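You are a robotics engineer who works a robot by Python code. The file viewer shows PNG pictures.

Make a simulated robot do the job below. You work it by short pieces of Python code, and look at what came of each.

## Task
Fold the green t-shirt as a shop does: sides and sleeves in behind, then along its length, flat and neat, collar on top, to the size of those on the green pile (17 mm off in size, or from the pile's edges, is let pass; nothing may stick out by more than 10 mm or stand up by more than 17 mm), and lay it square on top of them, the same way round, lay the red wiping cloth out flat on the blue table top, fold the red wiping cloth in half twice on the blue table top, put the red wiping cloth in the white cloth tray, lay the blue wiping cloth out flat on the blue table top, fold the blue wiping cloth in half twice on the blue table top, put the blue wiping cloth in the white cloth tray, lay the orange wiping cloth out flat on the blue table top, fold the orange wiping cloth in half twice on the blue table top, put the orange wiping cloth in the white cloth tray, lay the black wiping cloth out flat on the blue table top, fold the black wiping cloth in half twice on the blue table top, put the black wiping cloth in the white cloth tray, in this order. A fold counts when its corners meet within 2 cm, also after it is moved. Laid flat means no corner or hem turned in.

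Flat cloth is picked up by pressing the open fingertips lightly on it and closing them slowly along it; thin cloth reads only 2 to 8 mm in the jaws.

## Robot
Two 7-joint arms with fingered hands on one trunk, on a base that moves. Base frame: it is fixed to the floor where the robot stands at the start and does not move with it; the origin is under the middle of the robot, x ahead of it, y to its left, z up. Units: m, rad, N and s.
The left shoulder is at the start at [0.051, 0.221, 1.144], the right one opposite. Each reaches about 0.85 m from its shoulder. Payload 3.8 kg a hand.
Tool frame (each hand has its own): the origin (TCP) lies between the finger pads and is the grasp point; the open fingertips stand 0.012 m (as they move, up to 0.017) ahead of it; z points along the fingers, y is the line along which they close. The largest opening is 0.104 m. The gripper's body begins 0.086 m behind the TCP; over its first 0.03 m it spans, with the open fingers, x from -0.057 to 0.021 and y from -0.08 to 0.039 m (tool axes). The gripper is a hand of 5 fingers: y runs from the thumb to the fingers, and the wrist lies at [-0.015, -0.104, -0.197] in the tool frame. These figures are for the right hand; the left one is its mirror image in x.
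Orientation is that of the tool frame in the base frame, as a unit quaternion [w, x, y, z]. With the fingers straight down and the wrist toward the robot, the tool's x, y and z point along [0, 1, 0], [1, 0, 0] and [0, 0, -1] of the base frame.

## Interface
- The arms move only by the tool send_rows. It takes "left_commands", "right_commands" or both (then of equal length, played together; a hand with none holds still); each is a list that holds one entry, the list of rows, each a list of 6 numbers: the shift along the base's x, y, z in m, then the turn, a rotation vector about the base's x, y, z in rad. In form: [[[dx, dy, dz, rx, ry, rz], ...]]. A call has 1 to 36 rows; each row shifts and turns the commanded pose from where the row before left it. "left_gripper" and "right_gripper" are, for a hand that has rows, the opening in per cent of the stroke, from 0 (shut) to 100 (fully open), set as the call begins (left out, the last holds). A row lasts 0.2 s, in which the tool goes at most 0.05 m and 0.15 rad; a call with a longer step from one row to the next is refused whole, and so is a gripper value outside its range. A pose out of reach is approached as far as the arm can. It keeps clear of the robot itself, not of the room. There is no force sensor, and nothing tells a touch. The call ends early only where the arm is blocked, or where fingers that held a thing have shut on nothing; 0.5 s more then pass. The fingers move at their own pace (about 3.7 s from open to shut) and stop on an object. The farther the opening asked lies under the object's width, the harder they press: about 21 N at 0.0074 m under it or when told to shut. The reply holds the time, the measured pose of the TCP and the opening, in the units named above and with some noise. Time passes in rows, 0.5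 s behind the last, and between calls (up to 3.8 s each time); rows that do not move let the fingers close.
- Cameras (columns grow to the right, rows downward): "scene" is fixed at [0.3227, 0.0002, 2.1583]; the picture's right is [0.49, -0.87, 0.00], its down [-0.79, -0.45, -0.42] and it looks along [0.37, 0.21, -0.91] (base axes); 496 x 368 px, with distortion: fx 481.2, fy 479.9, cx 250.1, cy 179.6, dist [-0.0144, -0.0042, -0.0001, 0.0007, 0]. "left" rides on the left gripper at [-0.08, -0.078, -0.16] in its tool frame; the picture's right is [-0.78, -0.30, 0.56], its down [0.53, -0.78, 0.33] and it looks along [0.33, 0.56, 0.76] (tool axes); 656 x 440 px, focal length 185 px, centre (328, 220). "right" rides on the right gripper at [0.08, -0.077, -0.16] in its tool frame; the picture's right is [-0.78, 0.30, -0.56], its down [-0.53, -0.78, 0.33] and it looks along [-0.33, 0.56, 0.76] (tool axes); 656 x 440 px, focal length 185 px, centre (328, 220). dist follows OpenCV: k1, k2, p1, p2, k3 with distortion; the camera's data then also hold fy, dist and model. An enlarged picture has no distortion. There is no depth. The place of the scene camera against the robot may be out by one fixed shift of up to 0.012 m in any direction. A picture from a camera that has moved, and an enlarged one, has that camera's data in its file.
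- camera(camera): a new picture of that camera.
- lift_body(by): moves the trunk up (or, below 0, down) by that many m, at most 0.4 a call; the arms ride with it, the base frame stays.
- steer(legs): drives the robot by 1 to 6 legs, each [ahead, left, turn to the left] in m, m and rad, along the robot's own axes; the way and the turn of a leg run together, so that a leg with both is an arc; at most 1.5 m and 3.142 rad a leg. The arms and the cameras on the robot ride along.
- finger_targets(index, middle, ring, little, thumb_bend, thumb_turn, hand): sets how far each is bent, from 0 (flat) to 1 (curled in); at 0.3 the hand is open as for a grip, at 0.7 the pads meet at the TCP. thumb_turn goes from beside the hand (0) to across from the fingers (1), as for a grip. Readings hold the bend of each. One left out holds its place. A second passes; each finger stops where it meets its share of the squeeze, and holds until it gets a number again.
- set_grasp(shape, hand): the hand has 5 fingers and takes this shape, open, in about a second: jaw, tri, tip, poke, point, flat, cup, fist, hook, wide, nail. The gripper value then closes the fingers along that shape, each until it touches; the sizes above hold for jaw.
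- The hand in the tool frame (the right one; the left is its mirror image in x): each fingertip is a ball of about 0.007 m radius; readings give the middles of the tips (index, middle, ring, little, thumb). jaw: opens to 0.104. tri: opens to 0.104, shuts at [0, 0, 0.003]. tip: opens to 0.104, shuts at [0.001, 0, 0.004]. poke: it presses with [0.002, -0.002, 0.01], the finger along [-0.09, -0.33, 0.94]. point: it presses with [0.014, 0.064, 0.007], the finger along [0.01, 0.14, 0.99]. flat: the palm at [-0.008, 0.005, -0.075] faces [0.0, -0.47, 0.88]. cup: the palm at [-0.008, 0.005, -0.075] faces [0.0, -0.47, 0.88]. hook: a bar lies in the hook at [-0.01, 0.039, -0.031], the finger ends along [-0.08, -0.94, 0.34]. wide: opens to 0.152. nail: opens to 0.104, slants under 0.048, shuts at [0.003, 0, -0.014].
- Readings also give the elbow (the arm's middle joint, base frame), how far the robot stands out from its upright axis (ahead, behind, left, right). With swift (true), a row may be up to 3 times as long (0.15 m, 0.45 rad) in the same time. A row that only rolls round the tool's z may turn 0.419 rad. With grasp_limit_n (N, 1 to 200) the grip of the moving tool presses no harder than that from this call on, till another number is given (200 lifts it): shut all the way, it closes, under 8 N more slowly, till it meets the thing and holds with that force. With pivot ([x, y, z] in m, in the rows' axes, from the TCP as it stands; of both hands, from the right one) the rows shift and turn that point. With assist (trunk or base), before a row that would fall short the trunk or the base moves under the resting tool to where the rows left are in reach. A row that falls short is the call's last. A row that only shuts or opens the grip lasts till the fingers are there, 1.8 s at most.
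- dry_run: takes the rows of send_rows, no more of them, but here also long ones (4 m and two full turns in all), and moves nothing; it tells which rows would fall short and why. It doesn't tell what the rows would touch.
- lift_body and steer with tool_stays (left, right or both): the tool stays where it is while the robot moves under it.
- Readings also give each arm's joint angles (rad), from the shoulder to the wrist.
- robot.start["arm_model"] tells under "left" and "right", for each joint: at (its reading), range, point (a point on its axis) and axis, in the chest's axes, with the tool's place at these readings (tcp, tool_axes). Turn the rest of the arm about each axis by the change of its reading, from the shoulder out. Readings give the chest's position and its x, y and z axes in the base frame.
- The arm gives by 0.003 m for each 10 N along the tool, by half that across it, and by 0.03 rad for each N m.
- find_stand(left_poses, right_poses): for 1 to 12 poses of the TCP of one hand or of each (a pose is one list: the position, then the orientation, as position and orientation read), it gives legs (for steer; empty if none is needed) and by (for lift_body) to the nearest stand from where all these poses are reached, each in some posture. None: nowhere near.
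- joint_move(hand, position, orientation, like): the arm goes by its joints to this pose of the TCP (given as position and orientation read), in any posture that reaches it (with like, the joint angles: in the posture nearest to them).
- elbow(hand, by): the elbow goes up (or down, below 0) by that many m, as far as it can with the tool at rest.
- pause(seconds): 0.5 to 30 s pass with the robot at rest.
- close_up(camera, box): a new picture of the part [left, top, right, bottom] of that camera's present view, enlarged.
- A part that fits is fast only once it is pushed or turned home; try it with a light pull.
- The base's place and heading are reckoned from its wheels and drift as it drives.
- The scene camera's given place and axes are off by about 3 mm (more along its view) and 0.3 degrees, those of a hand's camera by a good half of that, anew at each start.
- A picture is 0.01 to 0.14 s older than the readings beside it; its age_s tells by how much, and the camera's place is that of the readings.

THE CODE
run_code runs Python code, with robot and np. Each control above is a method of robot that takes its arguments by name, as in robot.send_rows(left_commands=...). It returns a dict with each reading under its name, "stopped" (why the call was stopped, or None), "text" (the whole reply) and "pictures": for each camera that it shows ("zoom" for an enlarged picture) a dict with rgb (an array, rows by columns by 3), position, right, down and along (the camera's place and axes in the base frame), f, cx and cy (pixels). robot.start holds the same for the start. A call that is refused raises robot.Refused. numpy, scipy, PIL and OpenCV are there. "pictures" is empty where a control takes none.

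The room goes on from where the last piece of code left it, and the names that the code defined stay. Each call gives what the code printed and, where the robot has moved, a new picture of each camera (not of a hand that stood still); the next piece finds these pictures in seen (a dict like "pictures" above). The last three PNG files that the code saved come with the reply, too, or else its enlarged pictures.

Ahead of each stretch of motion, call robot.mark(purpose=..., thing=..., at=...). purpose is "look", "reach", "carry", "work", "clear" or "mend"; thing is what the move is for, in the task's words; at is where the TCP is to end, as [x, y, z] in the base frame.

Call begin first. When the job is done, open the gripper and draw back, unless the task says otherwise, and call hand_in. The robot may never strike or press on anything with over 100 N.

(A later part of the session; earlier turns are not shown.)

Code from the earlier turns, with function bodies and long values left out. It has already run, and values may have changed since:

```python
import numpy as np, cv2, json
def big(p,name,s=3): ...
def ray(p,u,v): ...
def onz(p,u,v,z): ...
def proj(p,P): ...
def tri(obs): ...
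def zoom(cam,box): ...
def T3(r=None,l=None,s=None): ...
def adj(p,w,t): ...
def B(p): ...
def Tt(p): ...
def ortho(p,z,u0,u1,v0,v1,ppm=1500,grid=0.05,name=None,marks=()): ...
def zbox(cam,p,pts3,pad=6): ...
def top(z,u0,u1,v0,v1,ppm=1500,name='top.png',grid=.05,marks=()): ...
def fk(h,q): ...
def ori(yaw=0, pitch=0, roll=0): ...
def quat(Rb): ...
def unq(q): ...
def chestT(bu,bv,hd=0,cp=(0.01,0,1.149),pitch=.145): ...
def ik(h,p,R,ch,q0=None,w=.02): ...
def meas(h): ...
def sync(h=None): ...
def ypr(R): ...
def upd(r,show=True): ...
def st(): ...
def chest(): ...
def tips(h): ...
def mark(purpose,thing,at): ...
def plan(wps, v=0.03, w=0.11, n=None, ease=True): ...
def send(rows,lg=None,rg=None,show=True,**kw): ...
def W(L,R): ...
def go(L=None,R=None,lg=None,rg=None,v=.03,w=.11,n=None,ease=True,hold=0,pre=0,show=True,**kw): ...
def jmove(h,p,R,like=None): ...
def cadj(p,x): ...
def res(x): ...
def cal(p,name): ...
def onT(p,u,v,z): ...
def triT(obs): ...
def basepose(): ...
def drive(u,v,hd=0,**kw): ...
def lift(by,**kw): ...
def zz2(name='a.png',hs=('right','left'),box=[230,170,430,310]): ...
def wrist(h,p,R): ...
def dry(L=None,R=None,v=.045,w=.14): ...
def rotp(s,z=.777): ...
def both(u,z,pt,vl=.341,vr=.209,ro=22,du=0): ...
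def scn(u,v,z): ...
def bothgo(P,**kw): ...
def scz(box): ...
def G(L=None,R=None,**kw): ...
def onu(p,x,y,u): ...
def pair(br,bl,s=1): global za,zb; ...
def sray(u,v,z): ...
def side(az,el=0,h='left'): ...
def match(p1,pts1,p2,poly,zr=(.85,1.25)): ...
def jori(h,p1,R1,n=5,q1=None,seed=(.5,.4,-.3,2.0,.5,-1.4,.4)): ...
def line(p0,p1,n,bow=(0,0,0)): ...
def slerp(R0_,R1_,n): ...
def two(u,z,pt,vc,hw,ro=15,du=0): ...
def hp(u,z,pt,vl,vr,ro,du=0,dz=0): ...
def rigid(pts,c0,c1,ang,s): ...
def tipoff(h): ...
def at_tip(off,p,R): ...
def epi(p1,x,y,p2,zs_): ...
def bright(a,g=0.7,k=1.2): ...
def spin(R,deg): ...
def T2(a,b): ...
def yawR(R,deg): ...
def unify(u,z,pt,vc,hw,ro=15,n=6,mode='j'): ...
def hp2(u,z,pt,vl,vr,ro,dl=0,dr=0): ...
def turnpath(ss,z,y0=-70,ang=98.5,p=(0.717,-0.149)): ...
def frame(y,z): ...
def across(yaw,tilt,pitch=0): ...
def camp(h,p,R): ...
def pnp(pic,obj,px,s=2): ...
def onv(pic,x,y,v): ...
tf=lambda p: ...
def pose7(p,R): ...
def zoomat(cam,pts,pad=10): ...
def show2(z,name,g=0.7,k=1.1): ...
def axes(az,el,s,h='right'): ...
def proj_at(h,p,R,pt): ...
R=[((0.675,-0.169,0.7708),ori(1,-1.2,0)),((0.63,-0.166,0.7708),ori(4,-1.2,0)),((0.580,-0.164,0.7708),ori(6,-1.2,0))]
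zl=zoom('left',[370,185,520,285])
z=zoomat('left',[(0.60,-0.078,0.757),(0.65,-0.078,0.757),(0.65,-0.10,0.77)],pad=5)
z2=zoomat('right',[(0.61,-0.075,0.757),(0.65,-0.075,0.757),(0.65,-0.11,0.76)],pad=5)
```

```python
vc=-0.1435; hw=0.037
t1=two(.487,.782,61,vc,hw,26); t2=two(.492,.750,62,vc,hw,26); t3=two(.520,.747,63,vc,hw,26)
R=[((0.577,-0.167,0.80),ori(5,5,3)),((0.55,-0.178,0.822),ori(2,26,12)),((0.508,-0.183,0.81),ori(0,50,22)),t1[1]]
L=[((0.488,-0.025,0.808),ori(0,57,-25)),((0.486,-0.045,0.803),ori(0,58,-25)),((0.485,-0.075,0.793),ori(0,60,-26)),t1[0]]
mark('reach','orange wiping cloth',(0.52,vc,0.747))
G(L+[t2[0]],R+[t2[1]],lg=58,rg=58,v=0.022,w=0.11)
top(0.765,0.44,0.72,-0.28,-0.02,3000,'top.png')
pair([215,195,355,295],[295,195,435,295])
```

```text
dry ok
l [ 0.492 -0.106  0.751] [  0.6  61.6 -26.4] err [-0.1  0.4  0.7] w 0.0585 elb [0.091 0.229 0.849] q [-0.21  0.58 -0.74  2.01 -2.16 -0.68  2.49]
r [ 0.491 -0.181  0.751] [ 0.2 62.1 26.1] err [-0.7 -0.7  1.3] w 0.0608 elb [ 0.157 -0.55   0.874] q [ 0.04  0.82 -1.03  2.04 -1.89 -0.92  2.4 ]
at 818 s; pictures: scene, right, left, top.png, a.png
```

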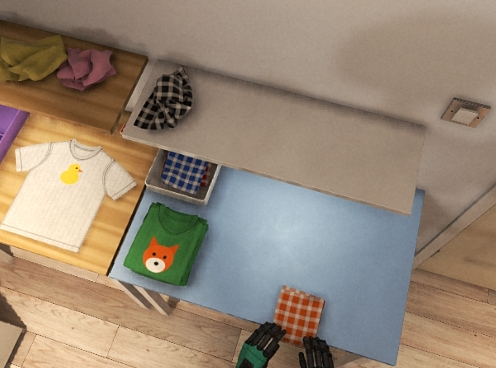

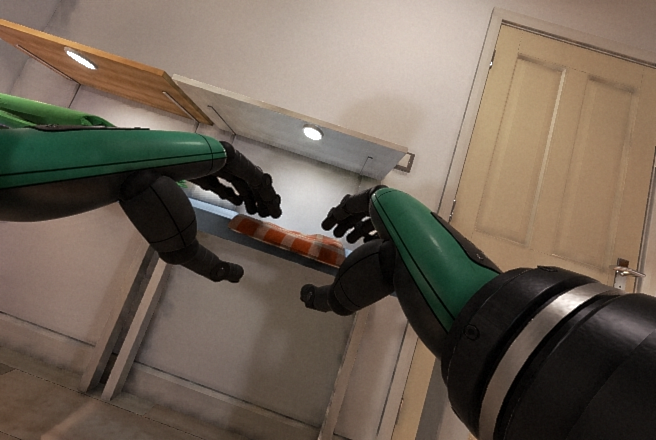

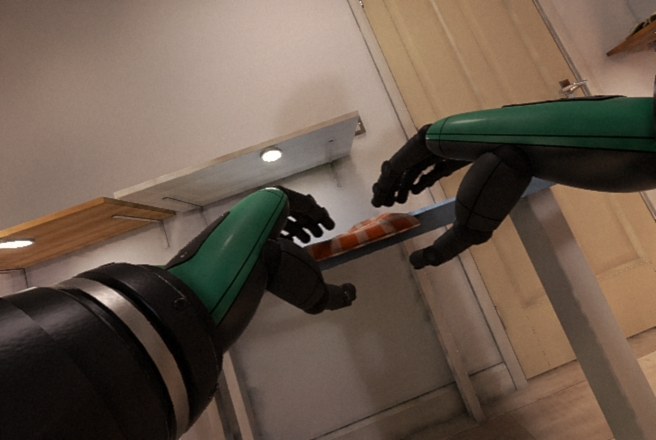

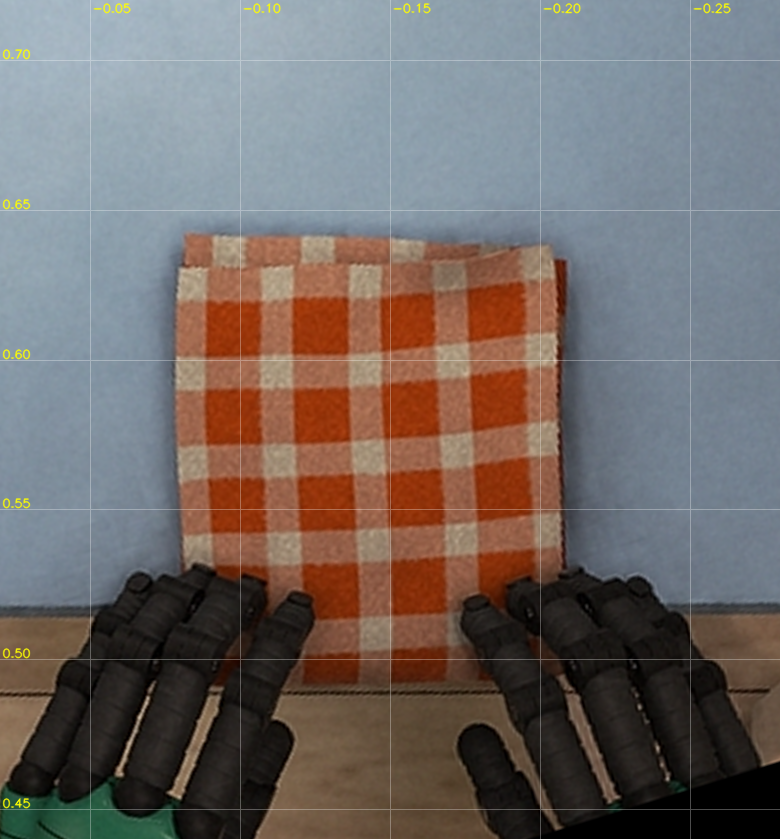

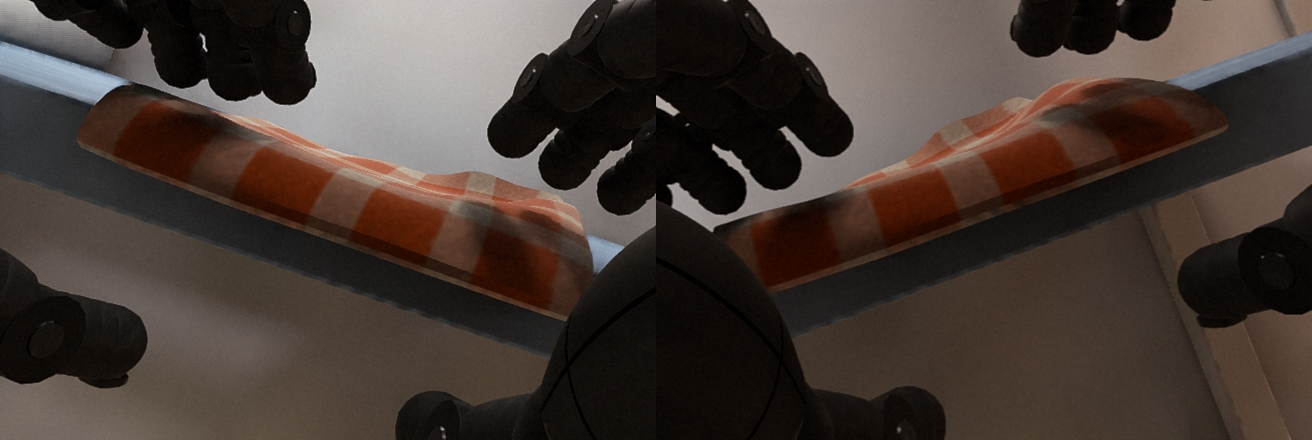

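```python
du=0.20-0.108; dv=0.312+0.136
seq=[two(u,z,pt,vc,hw,26) for (u,z,pt) in [(.52,.747,63),(.509,.776,63),(.53,.83,56),(.58,.92,48),(.638,.985,42)]]+[two(u-du,z,pt,0.32-dv,hw,26) for (u,z,pt) in [(.80,.972,50),(.88,.958,56),(.992,.938,58),(.96,.905,52),(.898,.858,31),(.862,.812,12)]]
print(dry([p[0] for p in seq],[p[1] for p in seq]))
mark('carry','orange wiping cloth',(0.509,vc,0.776))
bothgo([two(.520,.748,63,vc,hw,26)],v=0.012,show=False)
P=[two(.516,.762,63,vc,hw,26),two(.512,.773,63,vc,hw,26),two(.510,.777,63,vc,hw,26),two(.509,.776,63,vc,hw,26)]
bothgo(P,lg=0,rg=0,n=11,ease=False,hold=2)
top(0.765,0.44,0.72,-0.28,-0.02,3000,'top.png')
zr=zoom('right',[215,185,375,295]); show2(zr,'zr.png',0.6,1.2)
```

```text
dry ok
True
dry ok
dry ok
l [ 0.509 -0.106  0.776] [ -0.2  62.8 -25.6] err [0.2 0.1 0.3] w 0.0 elb [0.093 0.227 0.847] q [-0.2   0.56 -0.7   2.07 -2.12 -0.6   2.44]
r [ 0.508 -0.181  0.777] [-0.2 62.9 26.2] err [-0.7 -0.4  1.2] w 0.0 elb [ 0.162 -0.553  0.876] q [ 0.06  0.83 -0.99  2.09 -1.82 -0.87  2.34]
at 823 s; pictures: scene, right, left, top.png, zr.png
```

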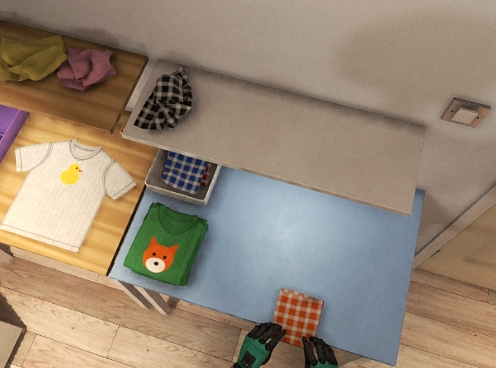

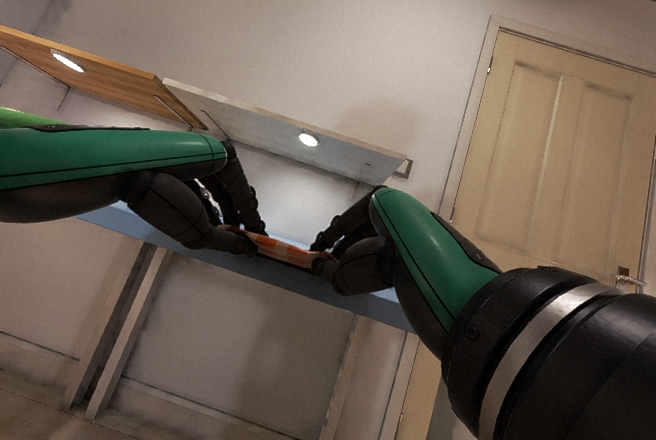

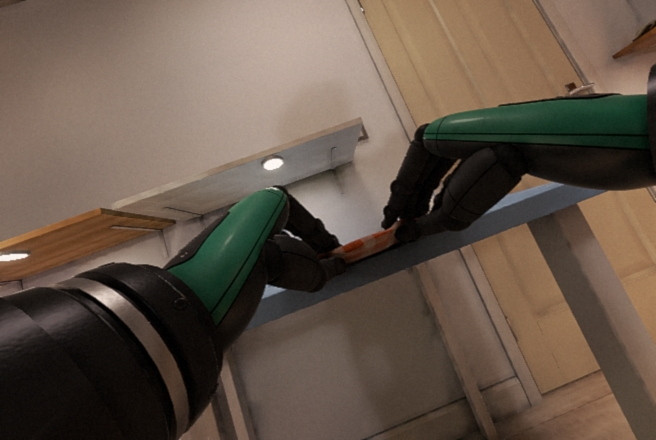

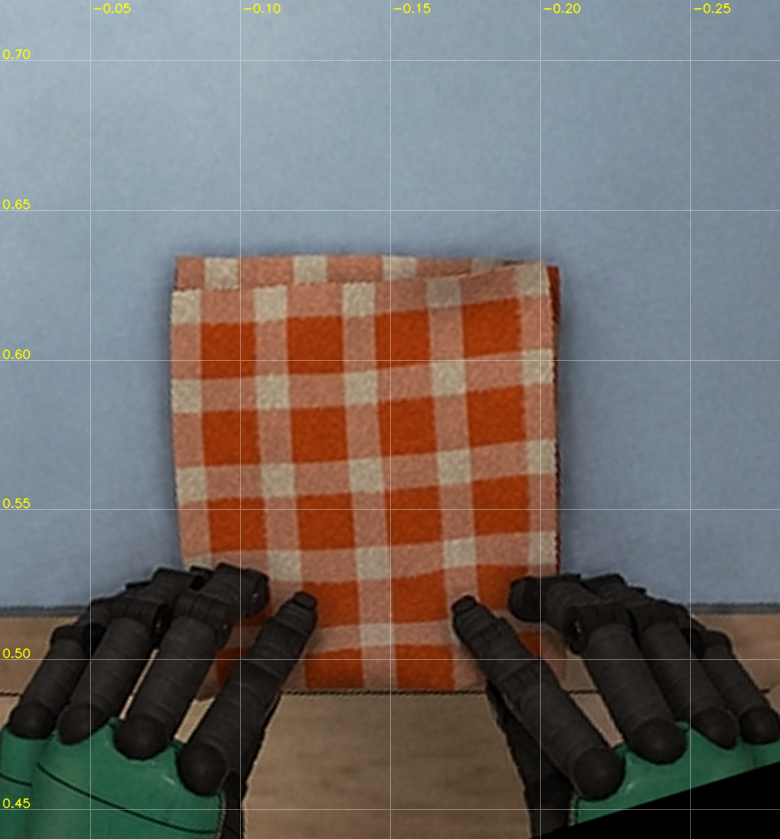

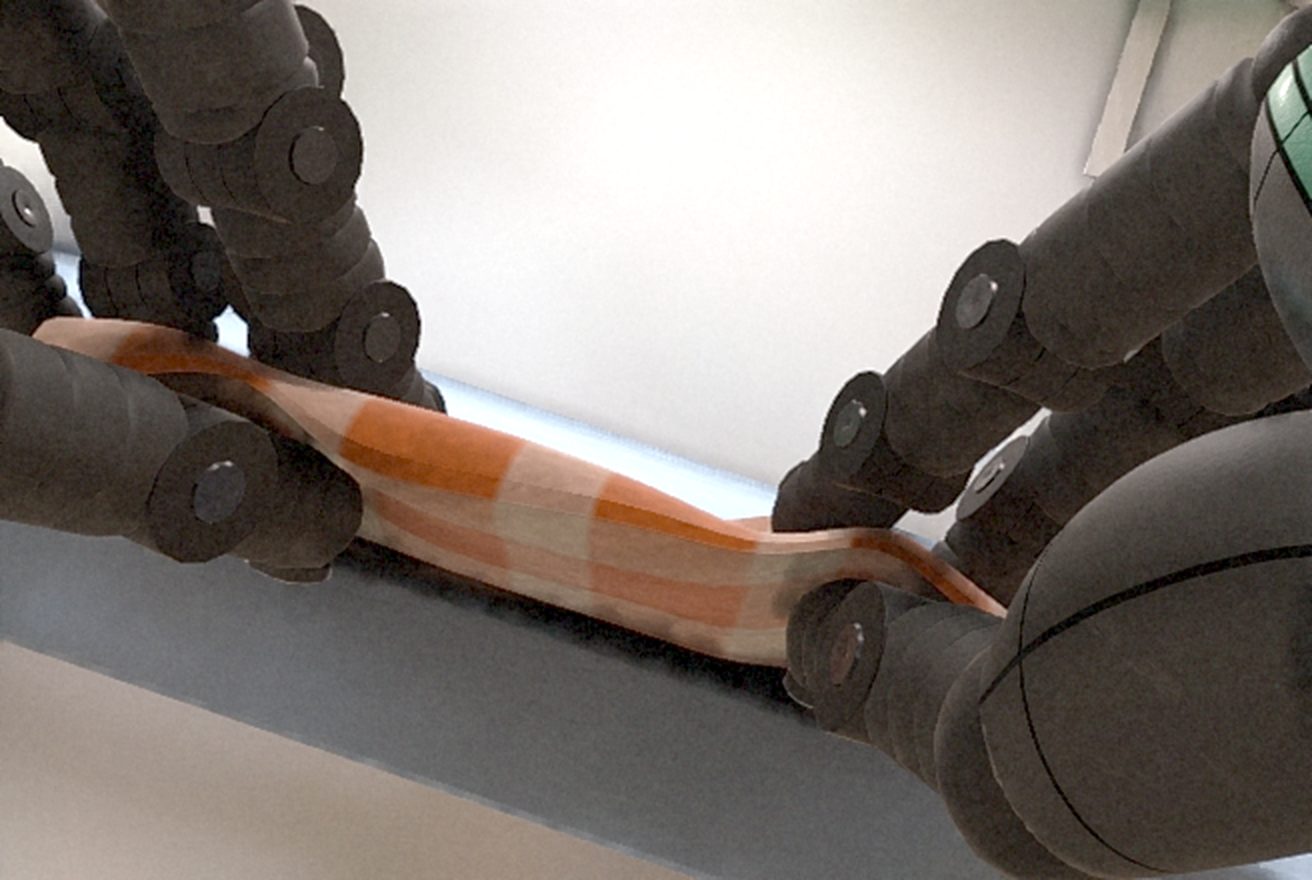

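```python
P=[two(u,z,pt,vc,hw,26) for (u,z,pt) in [(.522,.81,58),(.555,.865,52),(.60,.93,46),(.638,1.0,42)]]
mark('carry','orange wiping cloth',(0.638,vc,1.0))
bothgo(P,v=0.02,w=0.09)
zr=zoom('right',[130,190,430,440]); show2(zr,'zr.png',0.7,1.1)
```

```text
dry ok
l [ 0.638 -0.107  1.   ] [  0.1  42.2 -26.4] err [-0.1 -0.8  0.1] w 0.0 elb [0.308 0.227 0.871] q [ 0.65  0.56 -0.61  2.37  0.03 -1.06  1.02]
r [ 0.638 -0.182  1.001] [-0.1 42.1 25.9] err [-0.3 -1.2  1.3] w 0.0 elb [ 0.316 -0.555  0.929] q [ 0.81  0.82 -0.73  2.41  0.06 -1.01  1.28]
at 827 s; pictures: scene, right, left, zr.png
```

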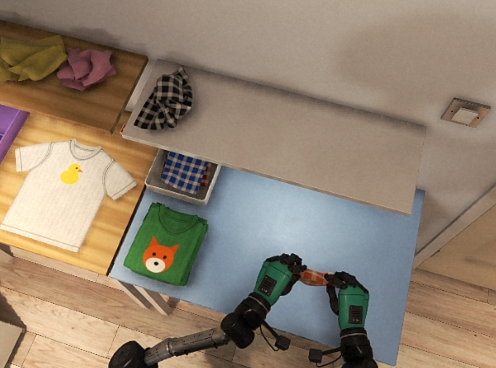

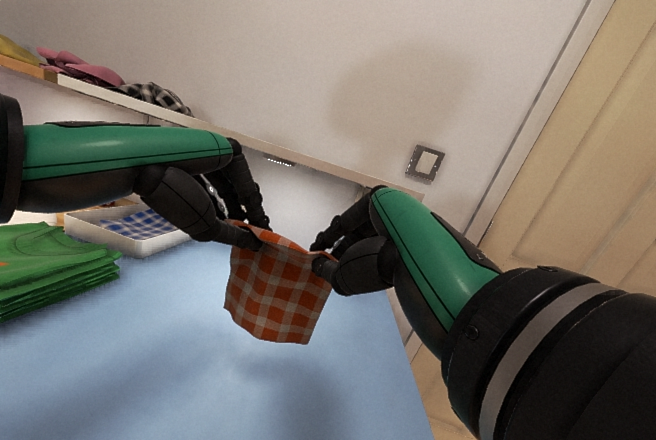

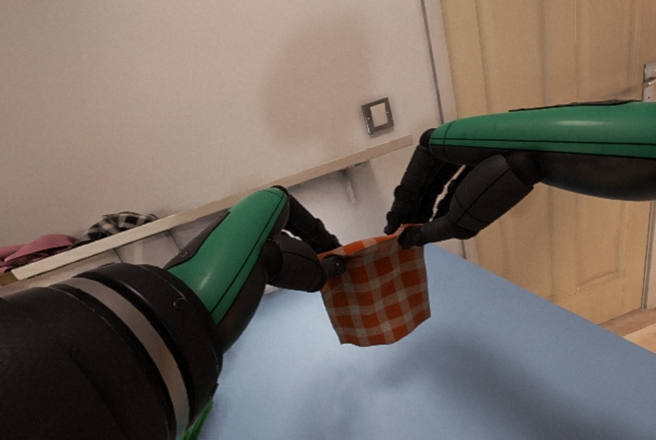

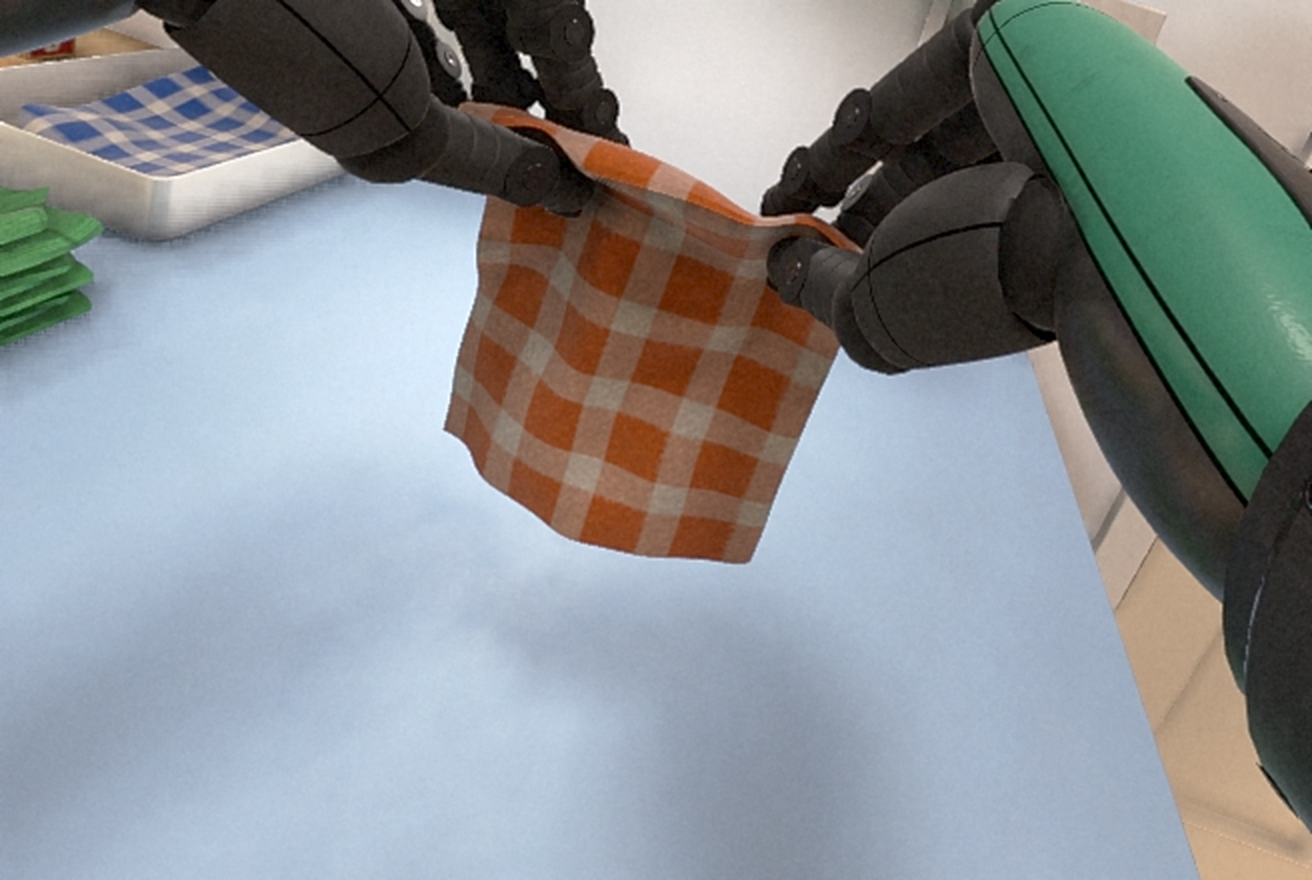

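```python
mark('carry','orange wiping cloth',(0.73,0.313,1.0))
drive(0.20,0.32)
st()
top(0.80,0.50,1.0,0.10,0.55,2000,'top.png')
```

```text
l [0.726 0.345 1.   ] [ -0.3  41.9 -26.1] err [0. 0. 0.] w 0.0 elb [0.399 0.682 0.871] q [ 0.66  0.56 -0.61  2.38  0.03 -1.06  1.02]
r [0.725 0.271 1.001] [-0.4 42.3 26. ] err [0. 0. 0.] w 0.0 elb [ 0.403 -0.1    0.929] q [ 0.81  0.82 -0.73  2.41  0.06 -1.01  1.28]
base [ 0.196  0.319 -0.001] [0.56, 0.37, 0.43, 0.49]
l [0.726 0.345 1.   ] [ -0.3  41.9 -26.1] err [0. 0. 0.] w 0.0 elb [0.399 0.682 0.871] q [ 0.66  0.56 -0.61  2.38  0.03 -1.06  1.02]
r [0.725 0.271 1.001] [-0.4 42.3 26. ] err [0. 0. 0.] w 0.0 elb [ 0.403 -0.1    0.929] q [ 0.81  0.82 -0.73  2.41  0.06 -1.01  1.28]
at 831 s; pictures: scene, right, left, top.png
```

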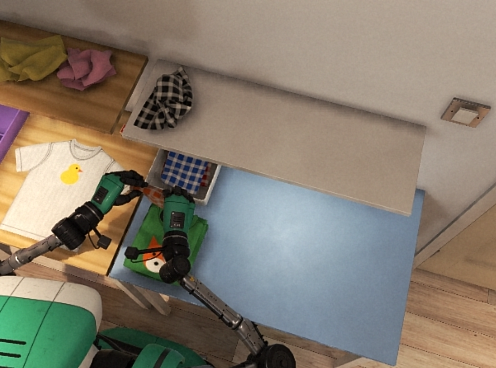

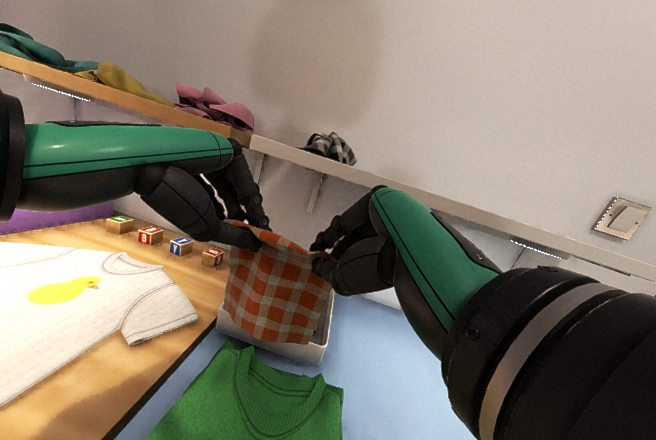

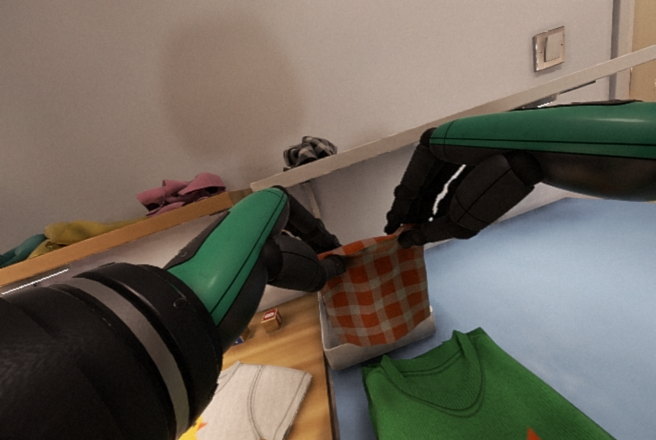

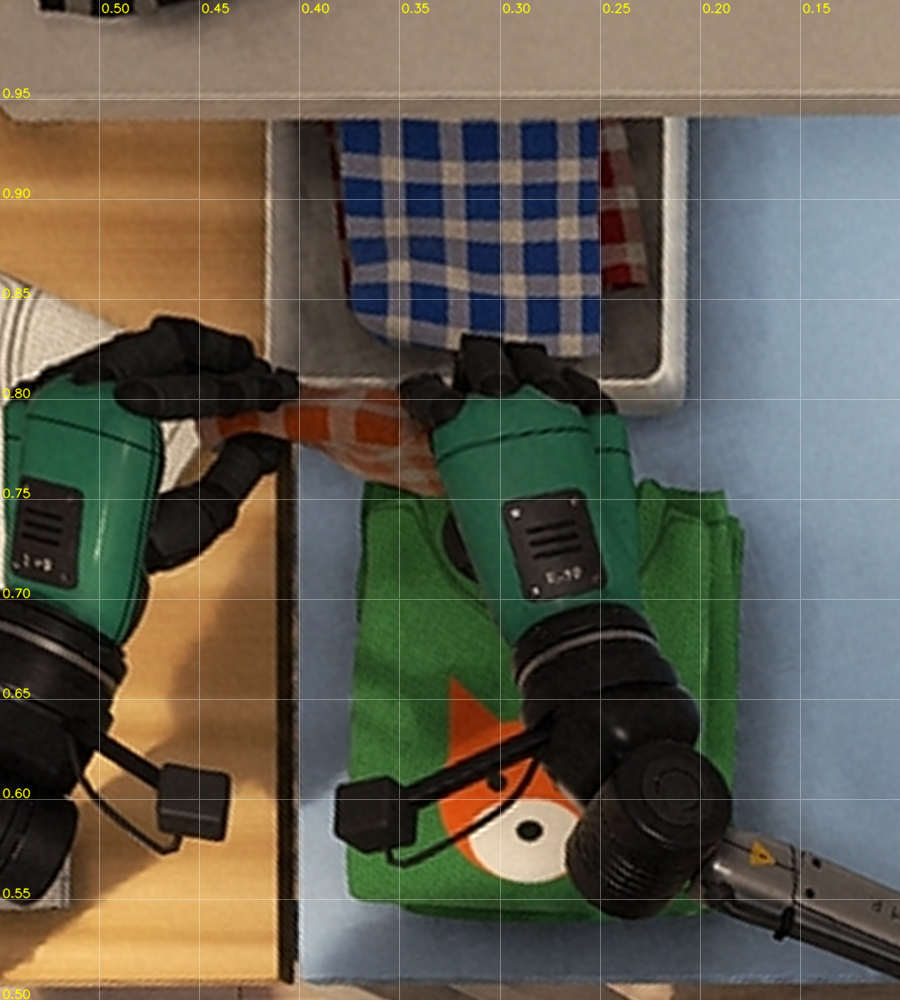

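```python
zr=zoom('right',[195,215,365,385]); show2(zr,'zr.png',0.6,1.2)
zl=zoom('left',[295,220,465,390]); show2(zl,'zl.png',0.6,1.2)
print(Tt(np.array(zr['position'])),Tt(np.array(zl['position'])))
```

```text
[0.548 0.275 1.082] [0.55  0.347 1.082]
at 831 s; pictures: zr.png, zl.png
```

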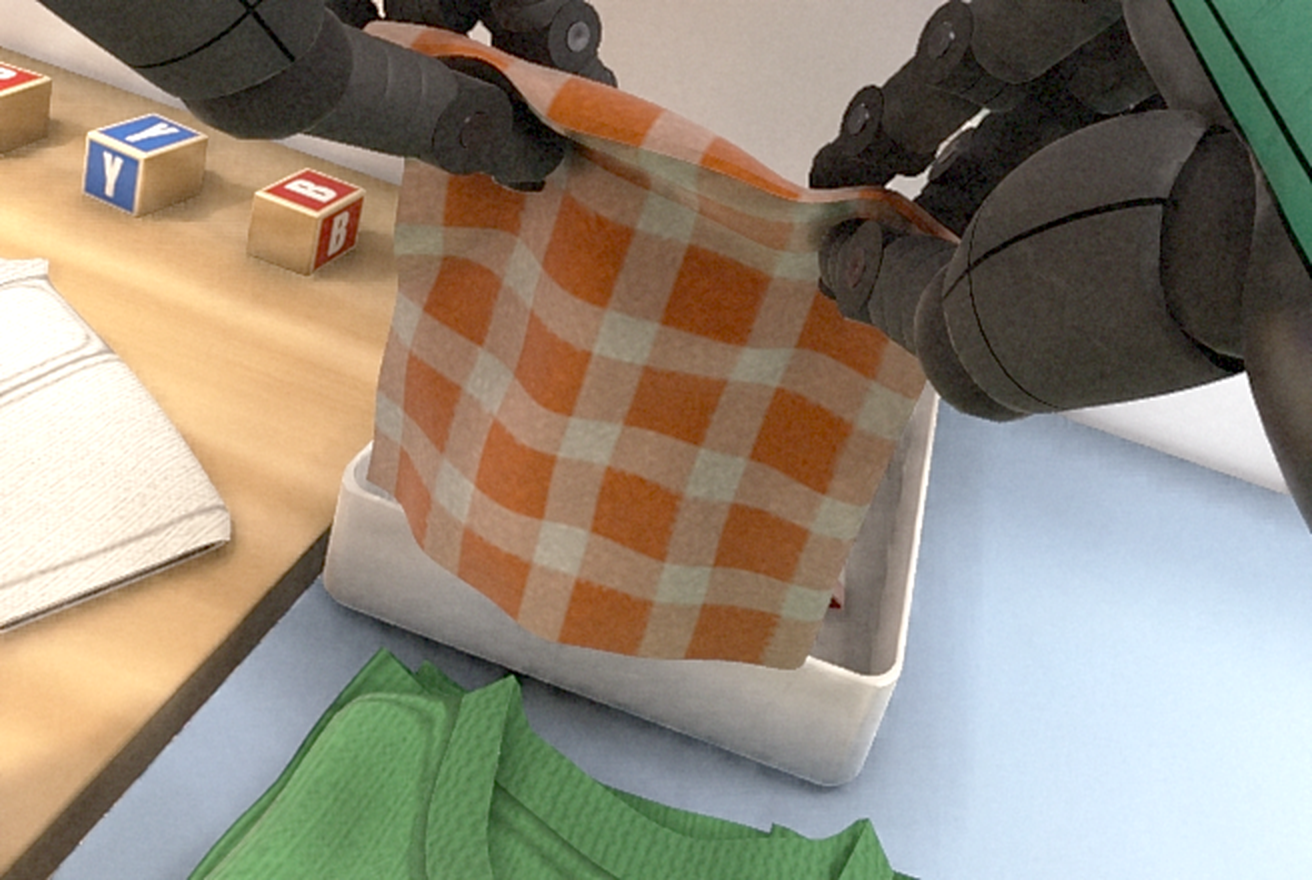

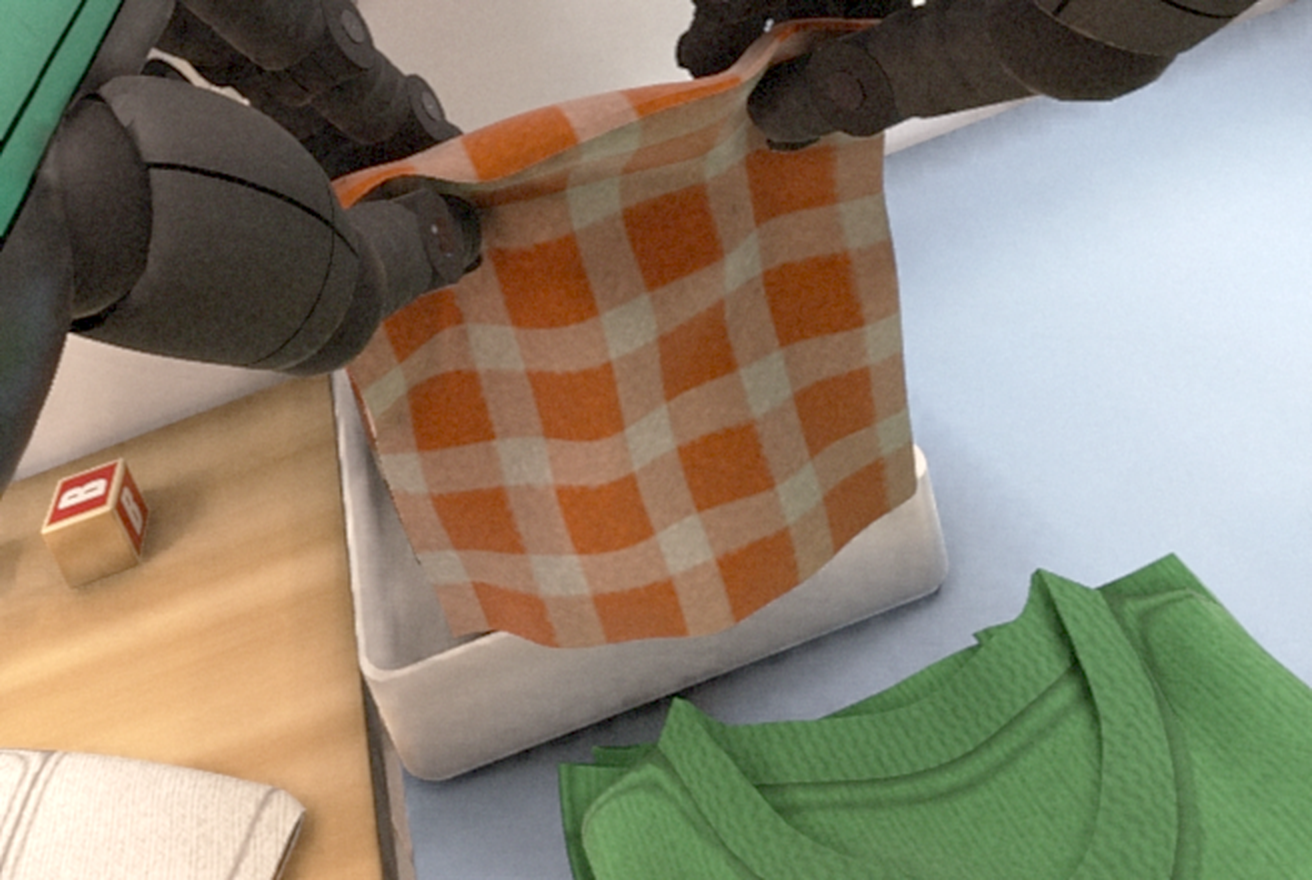

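```python
for a,b in [((368,480),(455,637)),((803,668),(915,497)),((555,640),(608,643)),((640,655),(688,636)),((345,478),(372,678)),((893,680),(928,468)),((385,648),(562,764)),((515,676),(680,698)),((865,820),(1040,570))]:
    print(T2(a,b))
print('rim',onT(zr,893/2,680/2,0.808),onT(zr,345/2,478/2,0.808),onT(zl,372/2,678/2,0.808),onT(zl,928/2,468/2,0.808))
print('right rim',onT(zr,905/2,630/2,0.808),onT(zr,935/2,410/2,0.808),'left rim',onT(zl,358/2,600/2,0.808),onT(zl,338/2,400/2,0.808))
```

```text
([0.753, 0.376, 0.864], np.float64(2.5))
([0.748, 0.251, 0.86], np.float64(4.9))
([0.852, 0.334, 0.722], np.float64(2.8))
([0.859, 0.302, 0.712], np.float64(6.4))
([0.818, 0.416, 0.791], np.float64(3.4))
([0.81, 0.214, 0.8], np.float64(4.7))
([0.755, 0.361, 0.809], np.float64(3.6))
([0.757, 0.324, 0.813], np.float64(3.8))
([0.749, 0.22, 0.819], np.float64(4.1))
rim [0.806 0.215 0.808] [0.805 0.408 0.808] [0.8   0.412 0.808] [0.799 0.219 0.808]
right rim [0.827 0.213 0.808] [0.954 0.212 0.808] left rim [0.831 0.414 0.808] [0.943 0.413 0.808]
at 831 s; pictures: none, as the robot has not moved
```

```python
vc=0.312
A=[two(u,z,pt,vc,hw,26) for (u,z,pt) in [(.765,.988,46),(.81,.973,51),(.88,.958,56),(.93,.950,57),(.966,.944,57)]]
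LAY=[two(u,z,pt,vc,hw,26) for (u,z,pt) in [(.955,.926,55),(.930,.903,48),(.903,.878,38),(.880,.850,27),(.866,.828,17),(.858,.812,12)]]
print(dry([p[0] for p in A+LAY],[p[1] for p in A+LAY]))
mark('carry','orange wiping cloth',(0.858,vc,0.812))
bothgo(A,v=0.016,w=0.08,hold=3)
zr=zoom('right',[195,215,365,385]); show2(zr,'zr.png',0.6,1.2)
zl=zoom('left',[295,220,465,390]); show2(zl,'zl.png',0.6,1.2)
```

```text
dry ok
True
dry ok
l [0.966 0.351 0.943] [  0.4  56.8 -26.5] err [ 0.2  1.8 -0.9] w 0.0 elb [0.474 0.593 0.894] q [ 0.93  0.23 -0.6   1.3  -0.27 -0.19  1.05]
r [0.966 0.277 0.944] [ 0.3 57.1 25.5] err [-0.   2.   0.2] w 0.0 elb [0.477 0.026 0.905] q [ 0.97  0.33 -0.69  1.32 -0.42 -0.2   1.31]
at 836 s; pictures: scene, right, left, zr.png, zl.png
```

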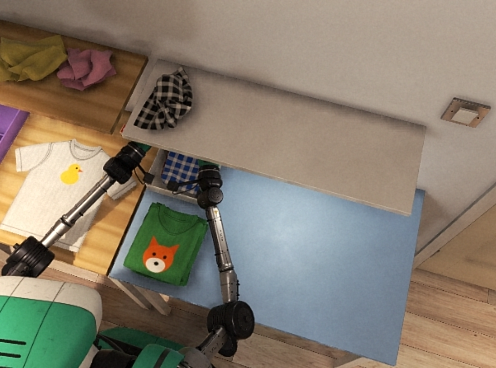

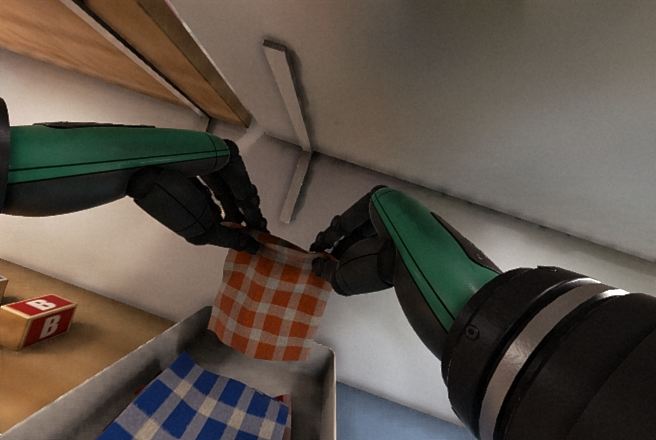

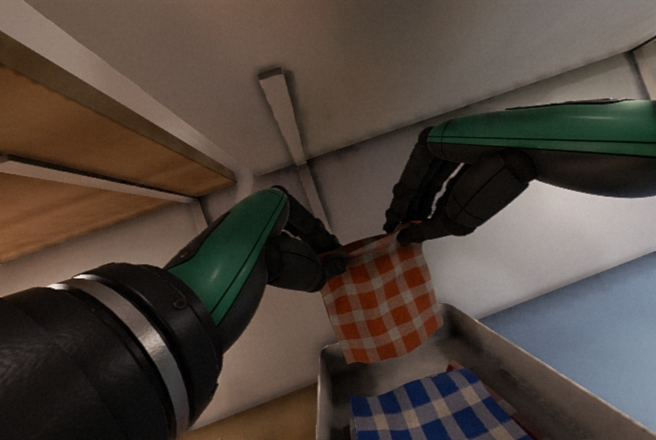

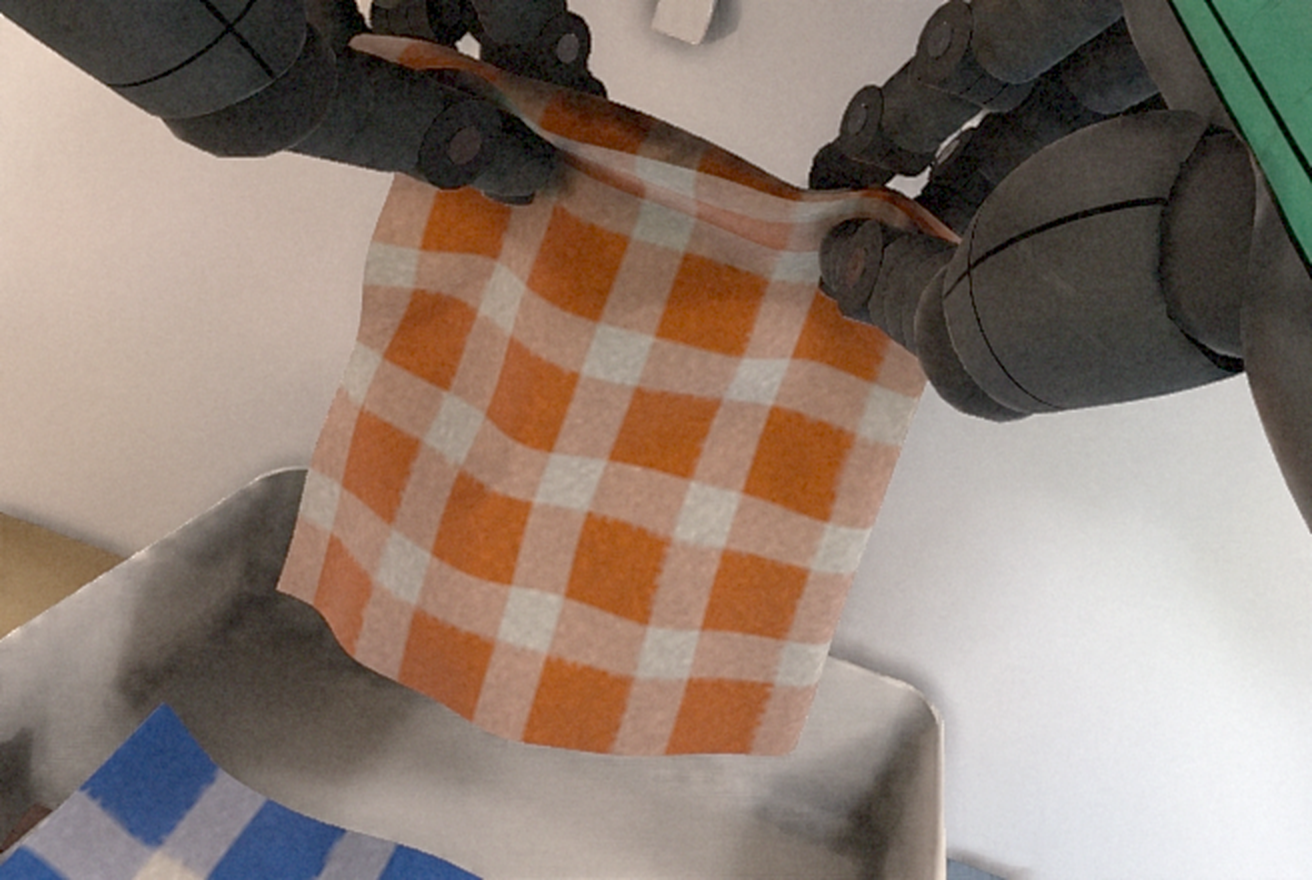

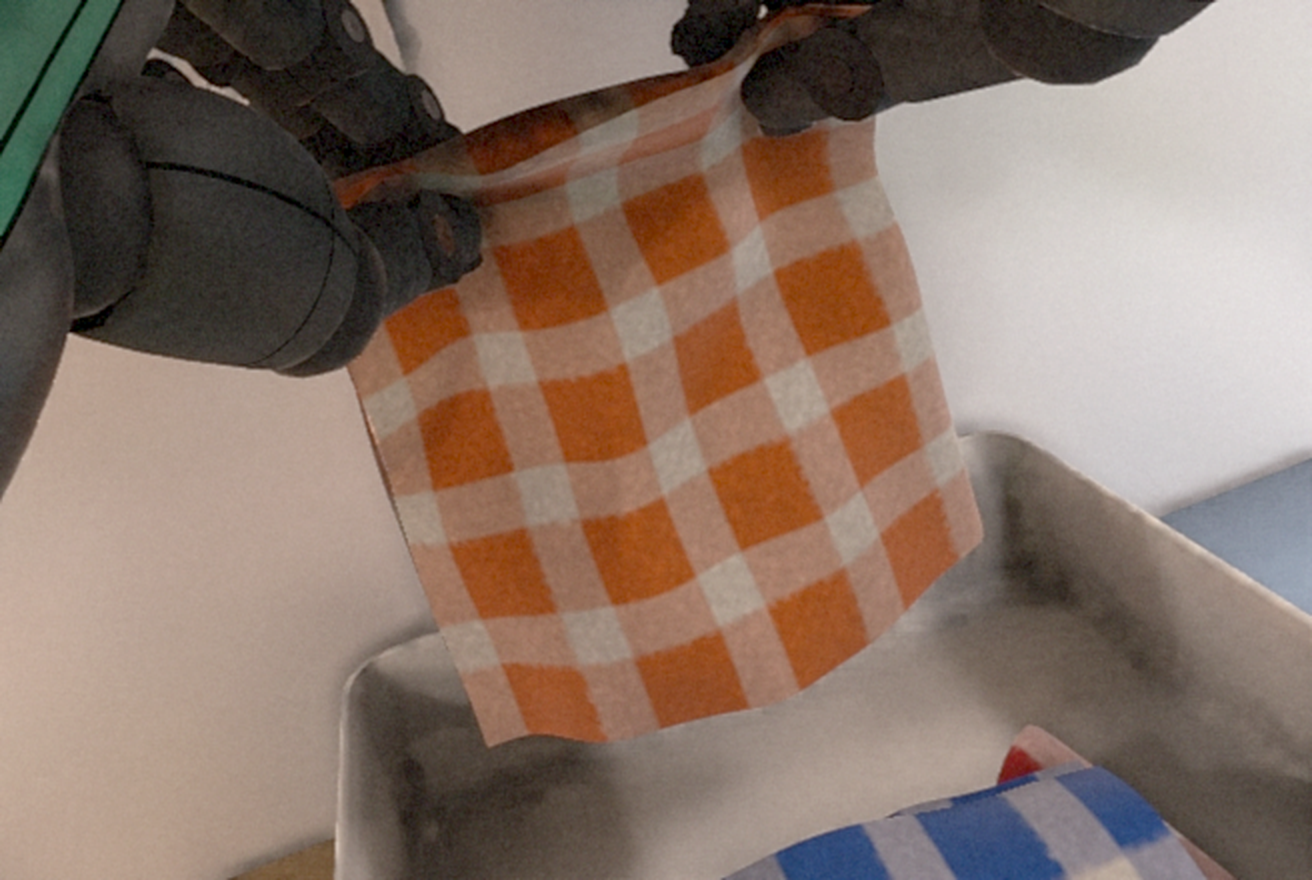

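```python
for a,b in [((278,589),(490,747)),((793,753),(982,540)),((523,740),(748,707)),((611,753),(800,688))]:
    print(T2(a,b))
zr=zoom('right',[120,335,320,440]); show2(zr,'zr.png',0.6,1.2)
zl=zoom('left',[330,345,530,440]); show2(zl,'zl.png',0.6,1.2)
```

```text
([0.992, 0.376, 0.812], np.float64(3.3))
([0.997, 0.252, 0.814], np.float64(0.2))
([1.015, 0.314, 0.781], np.float64(2.6))
([1.045, 0.295, 0.76], np.float64(2.3))
at 836 s; pictures: zr.png, zl.png
```

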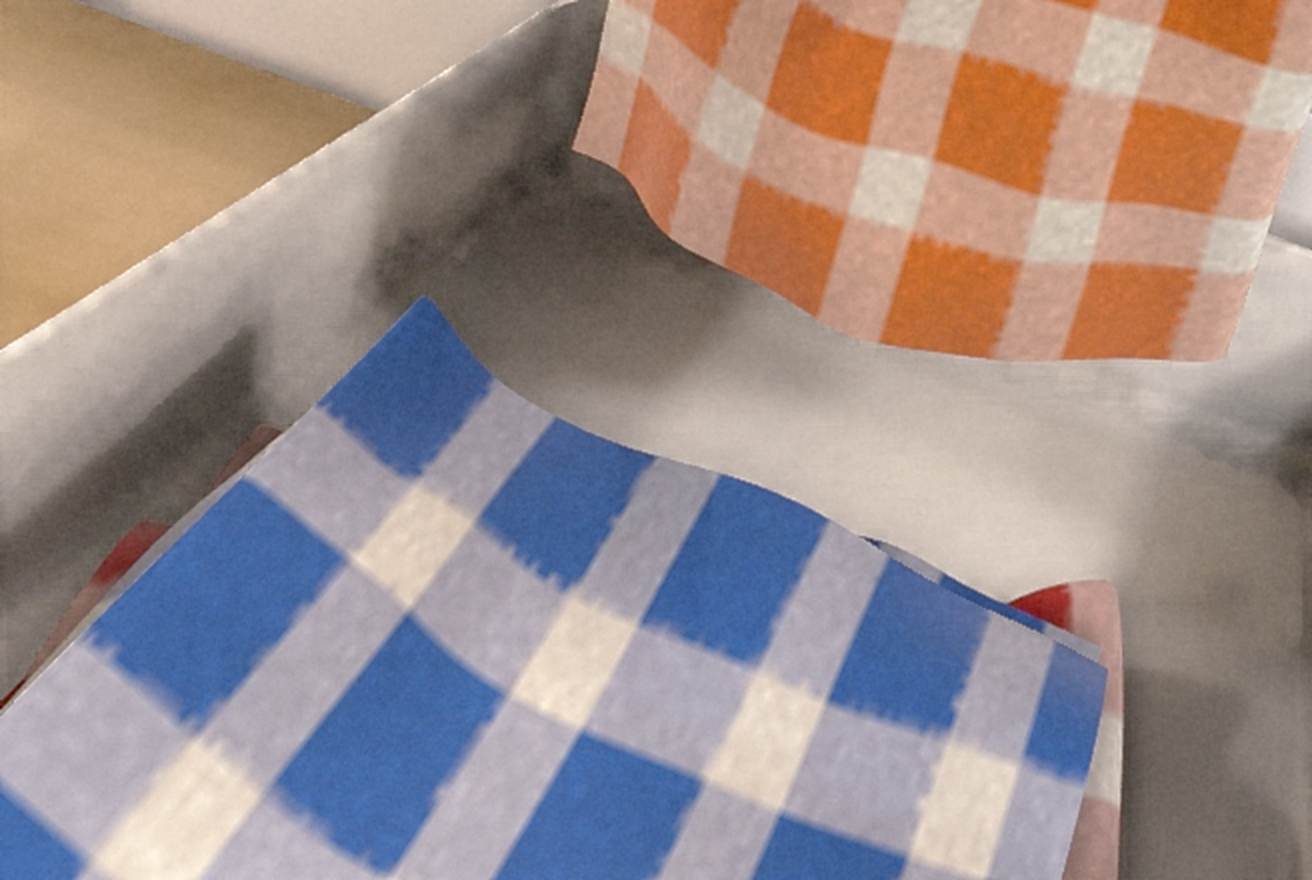

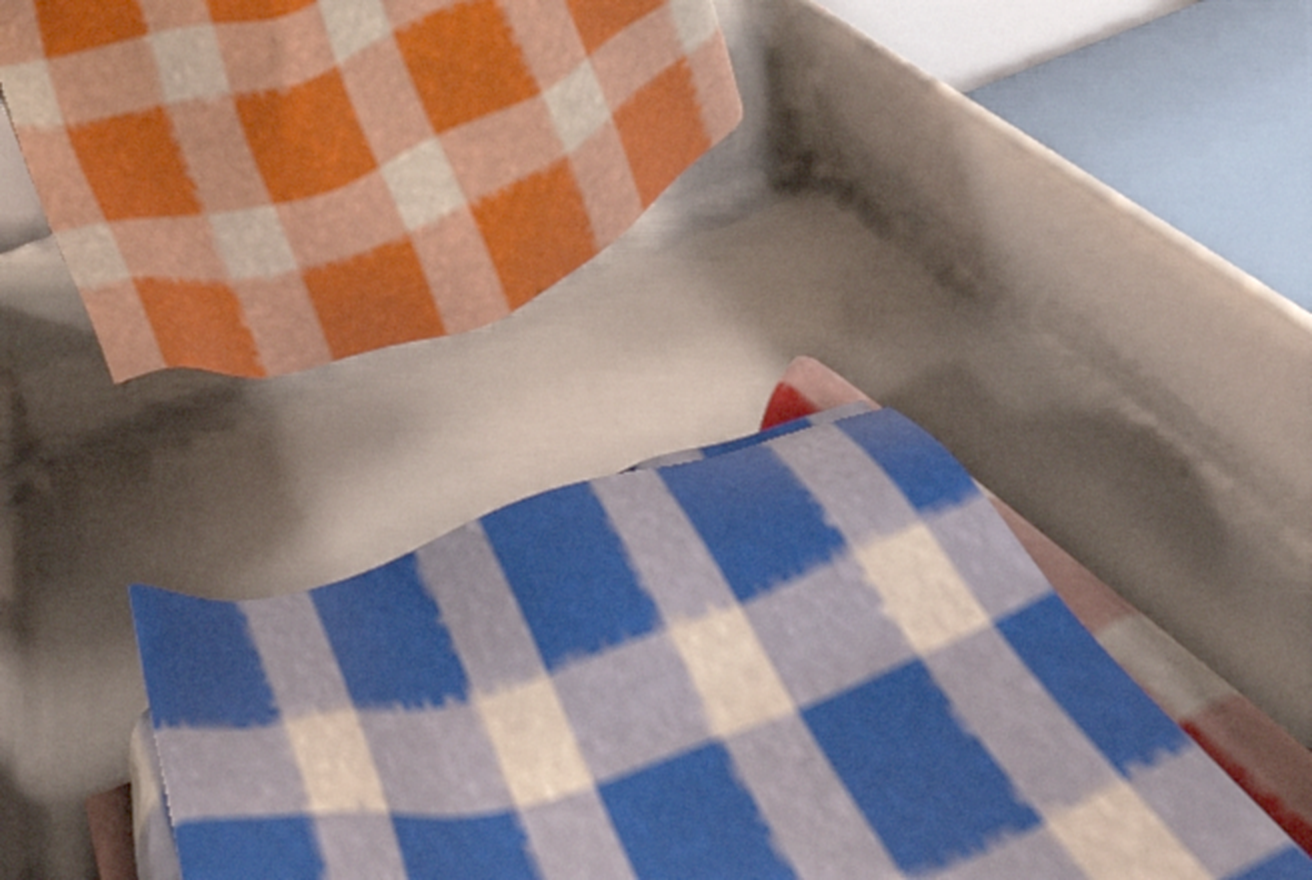

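```python
for n_,a,b in [('blueL',(425,297),(131,584)),('b1',(495,378),(237,601)),('b2',(655,457),(413,551)),('b3',(828,521),(590,481)),('blueR',(1107,668),(885,408)),('red',(1105,580),(805,357)),('o1',(730,272),(332,360)),('o2',(818,317),(443,335)),('o3',(880,343),(510,312)),('o4',(1000,358),(598,250)),('oL',(573,150),(115,383)),('oR',(1225,358),(741,118)),('bmid',(580,732),(598,780))]:
    print(n_,T2(a,b))
```

```text
blueL ([0.975, 0.382, 0.793], np.float64(4.4))
b1 ([0.976, 0.367, 0.784], np.float64(3.4))
b2 ([0.975, 0.337, 0.782], np.float64(2.8))
b3 ([0.973, 0.306, 0.785], np.float64(2.1))
blueR ([0.975, 0.255, 0.778], np.float64(0.9))
red ([0.989, 0.259, 0.777], np.float64(0.1))
o1 ([0.985, 0.339, 0.807], np.float64(4.3))
o2 ([0.978, 0.32, 0.811], np.float64(2.8))
o3 ([0.976, 0.309, 0.812], np.float64(2.7))
o4 ([0.983, 0.289, 0.812], np.float64(2.0))
oL ([0.995, 0.376, 0.809], np.float64(4.0))
oR ([0.998, 0.252, 0.814], np.float64(0.1))
bmid ([0.946, 0.325, 0.772], np.float64(3.7))
at 836 s; pictures: none, as the robot has not moved
```

```python
LAY=[two(u,z,pt,vc,hw,26) for (u,z,pt) in [(.957,.927,56),(.948,.912,54),(.927,.891,47),(.905,.868,38),(.885,.845,28)]]
bothgo(LAY,v=0.009,w=0.06)
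zr=zoom('right',[170,150,370,330]); show2(zr,'zr.png',0.6,1.2)
zl=zoom('left',[290,150,490,330]); show2(zl,'zl.png',0.6,1.2)
```

```text
dry ok
l [0.885 0.351 0.845] [ -0.   28.  -25.8] err [-0.3  1.7  0.2] w 0.0 elb [0.458 0.655 0.902] q [ 0.93  0.47 -0.84  1.58  0.25 -0.66  1.02]
r [0.885 0.276 0.845] [ 0.3 28.1 25.9] err [-0.   1.   0.2] w 0.0 elb [ 0.468 -0.045  0.941] q [ 1.08  0.61 -1.06  1.59  0.26 -0.59  1.25]
at 841 s; pictures: scene, right, left, zr.png, zl.png
```

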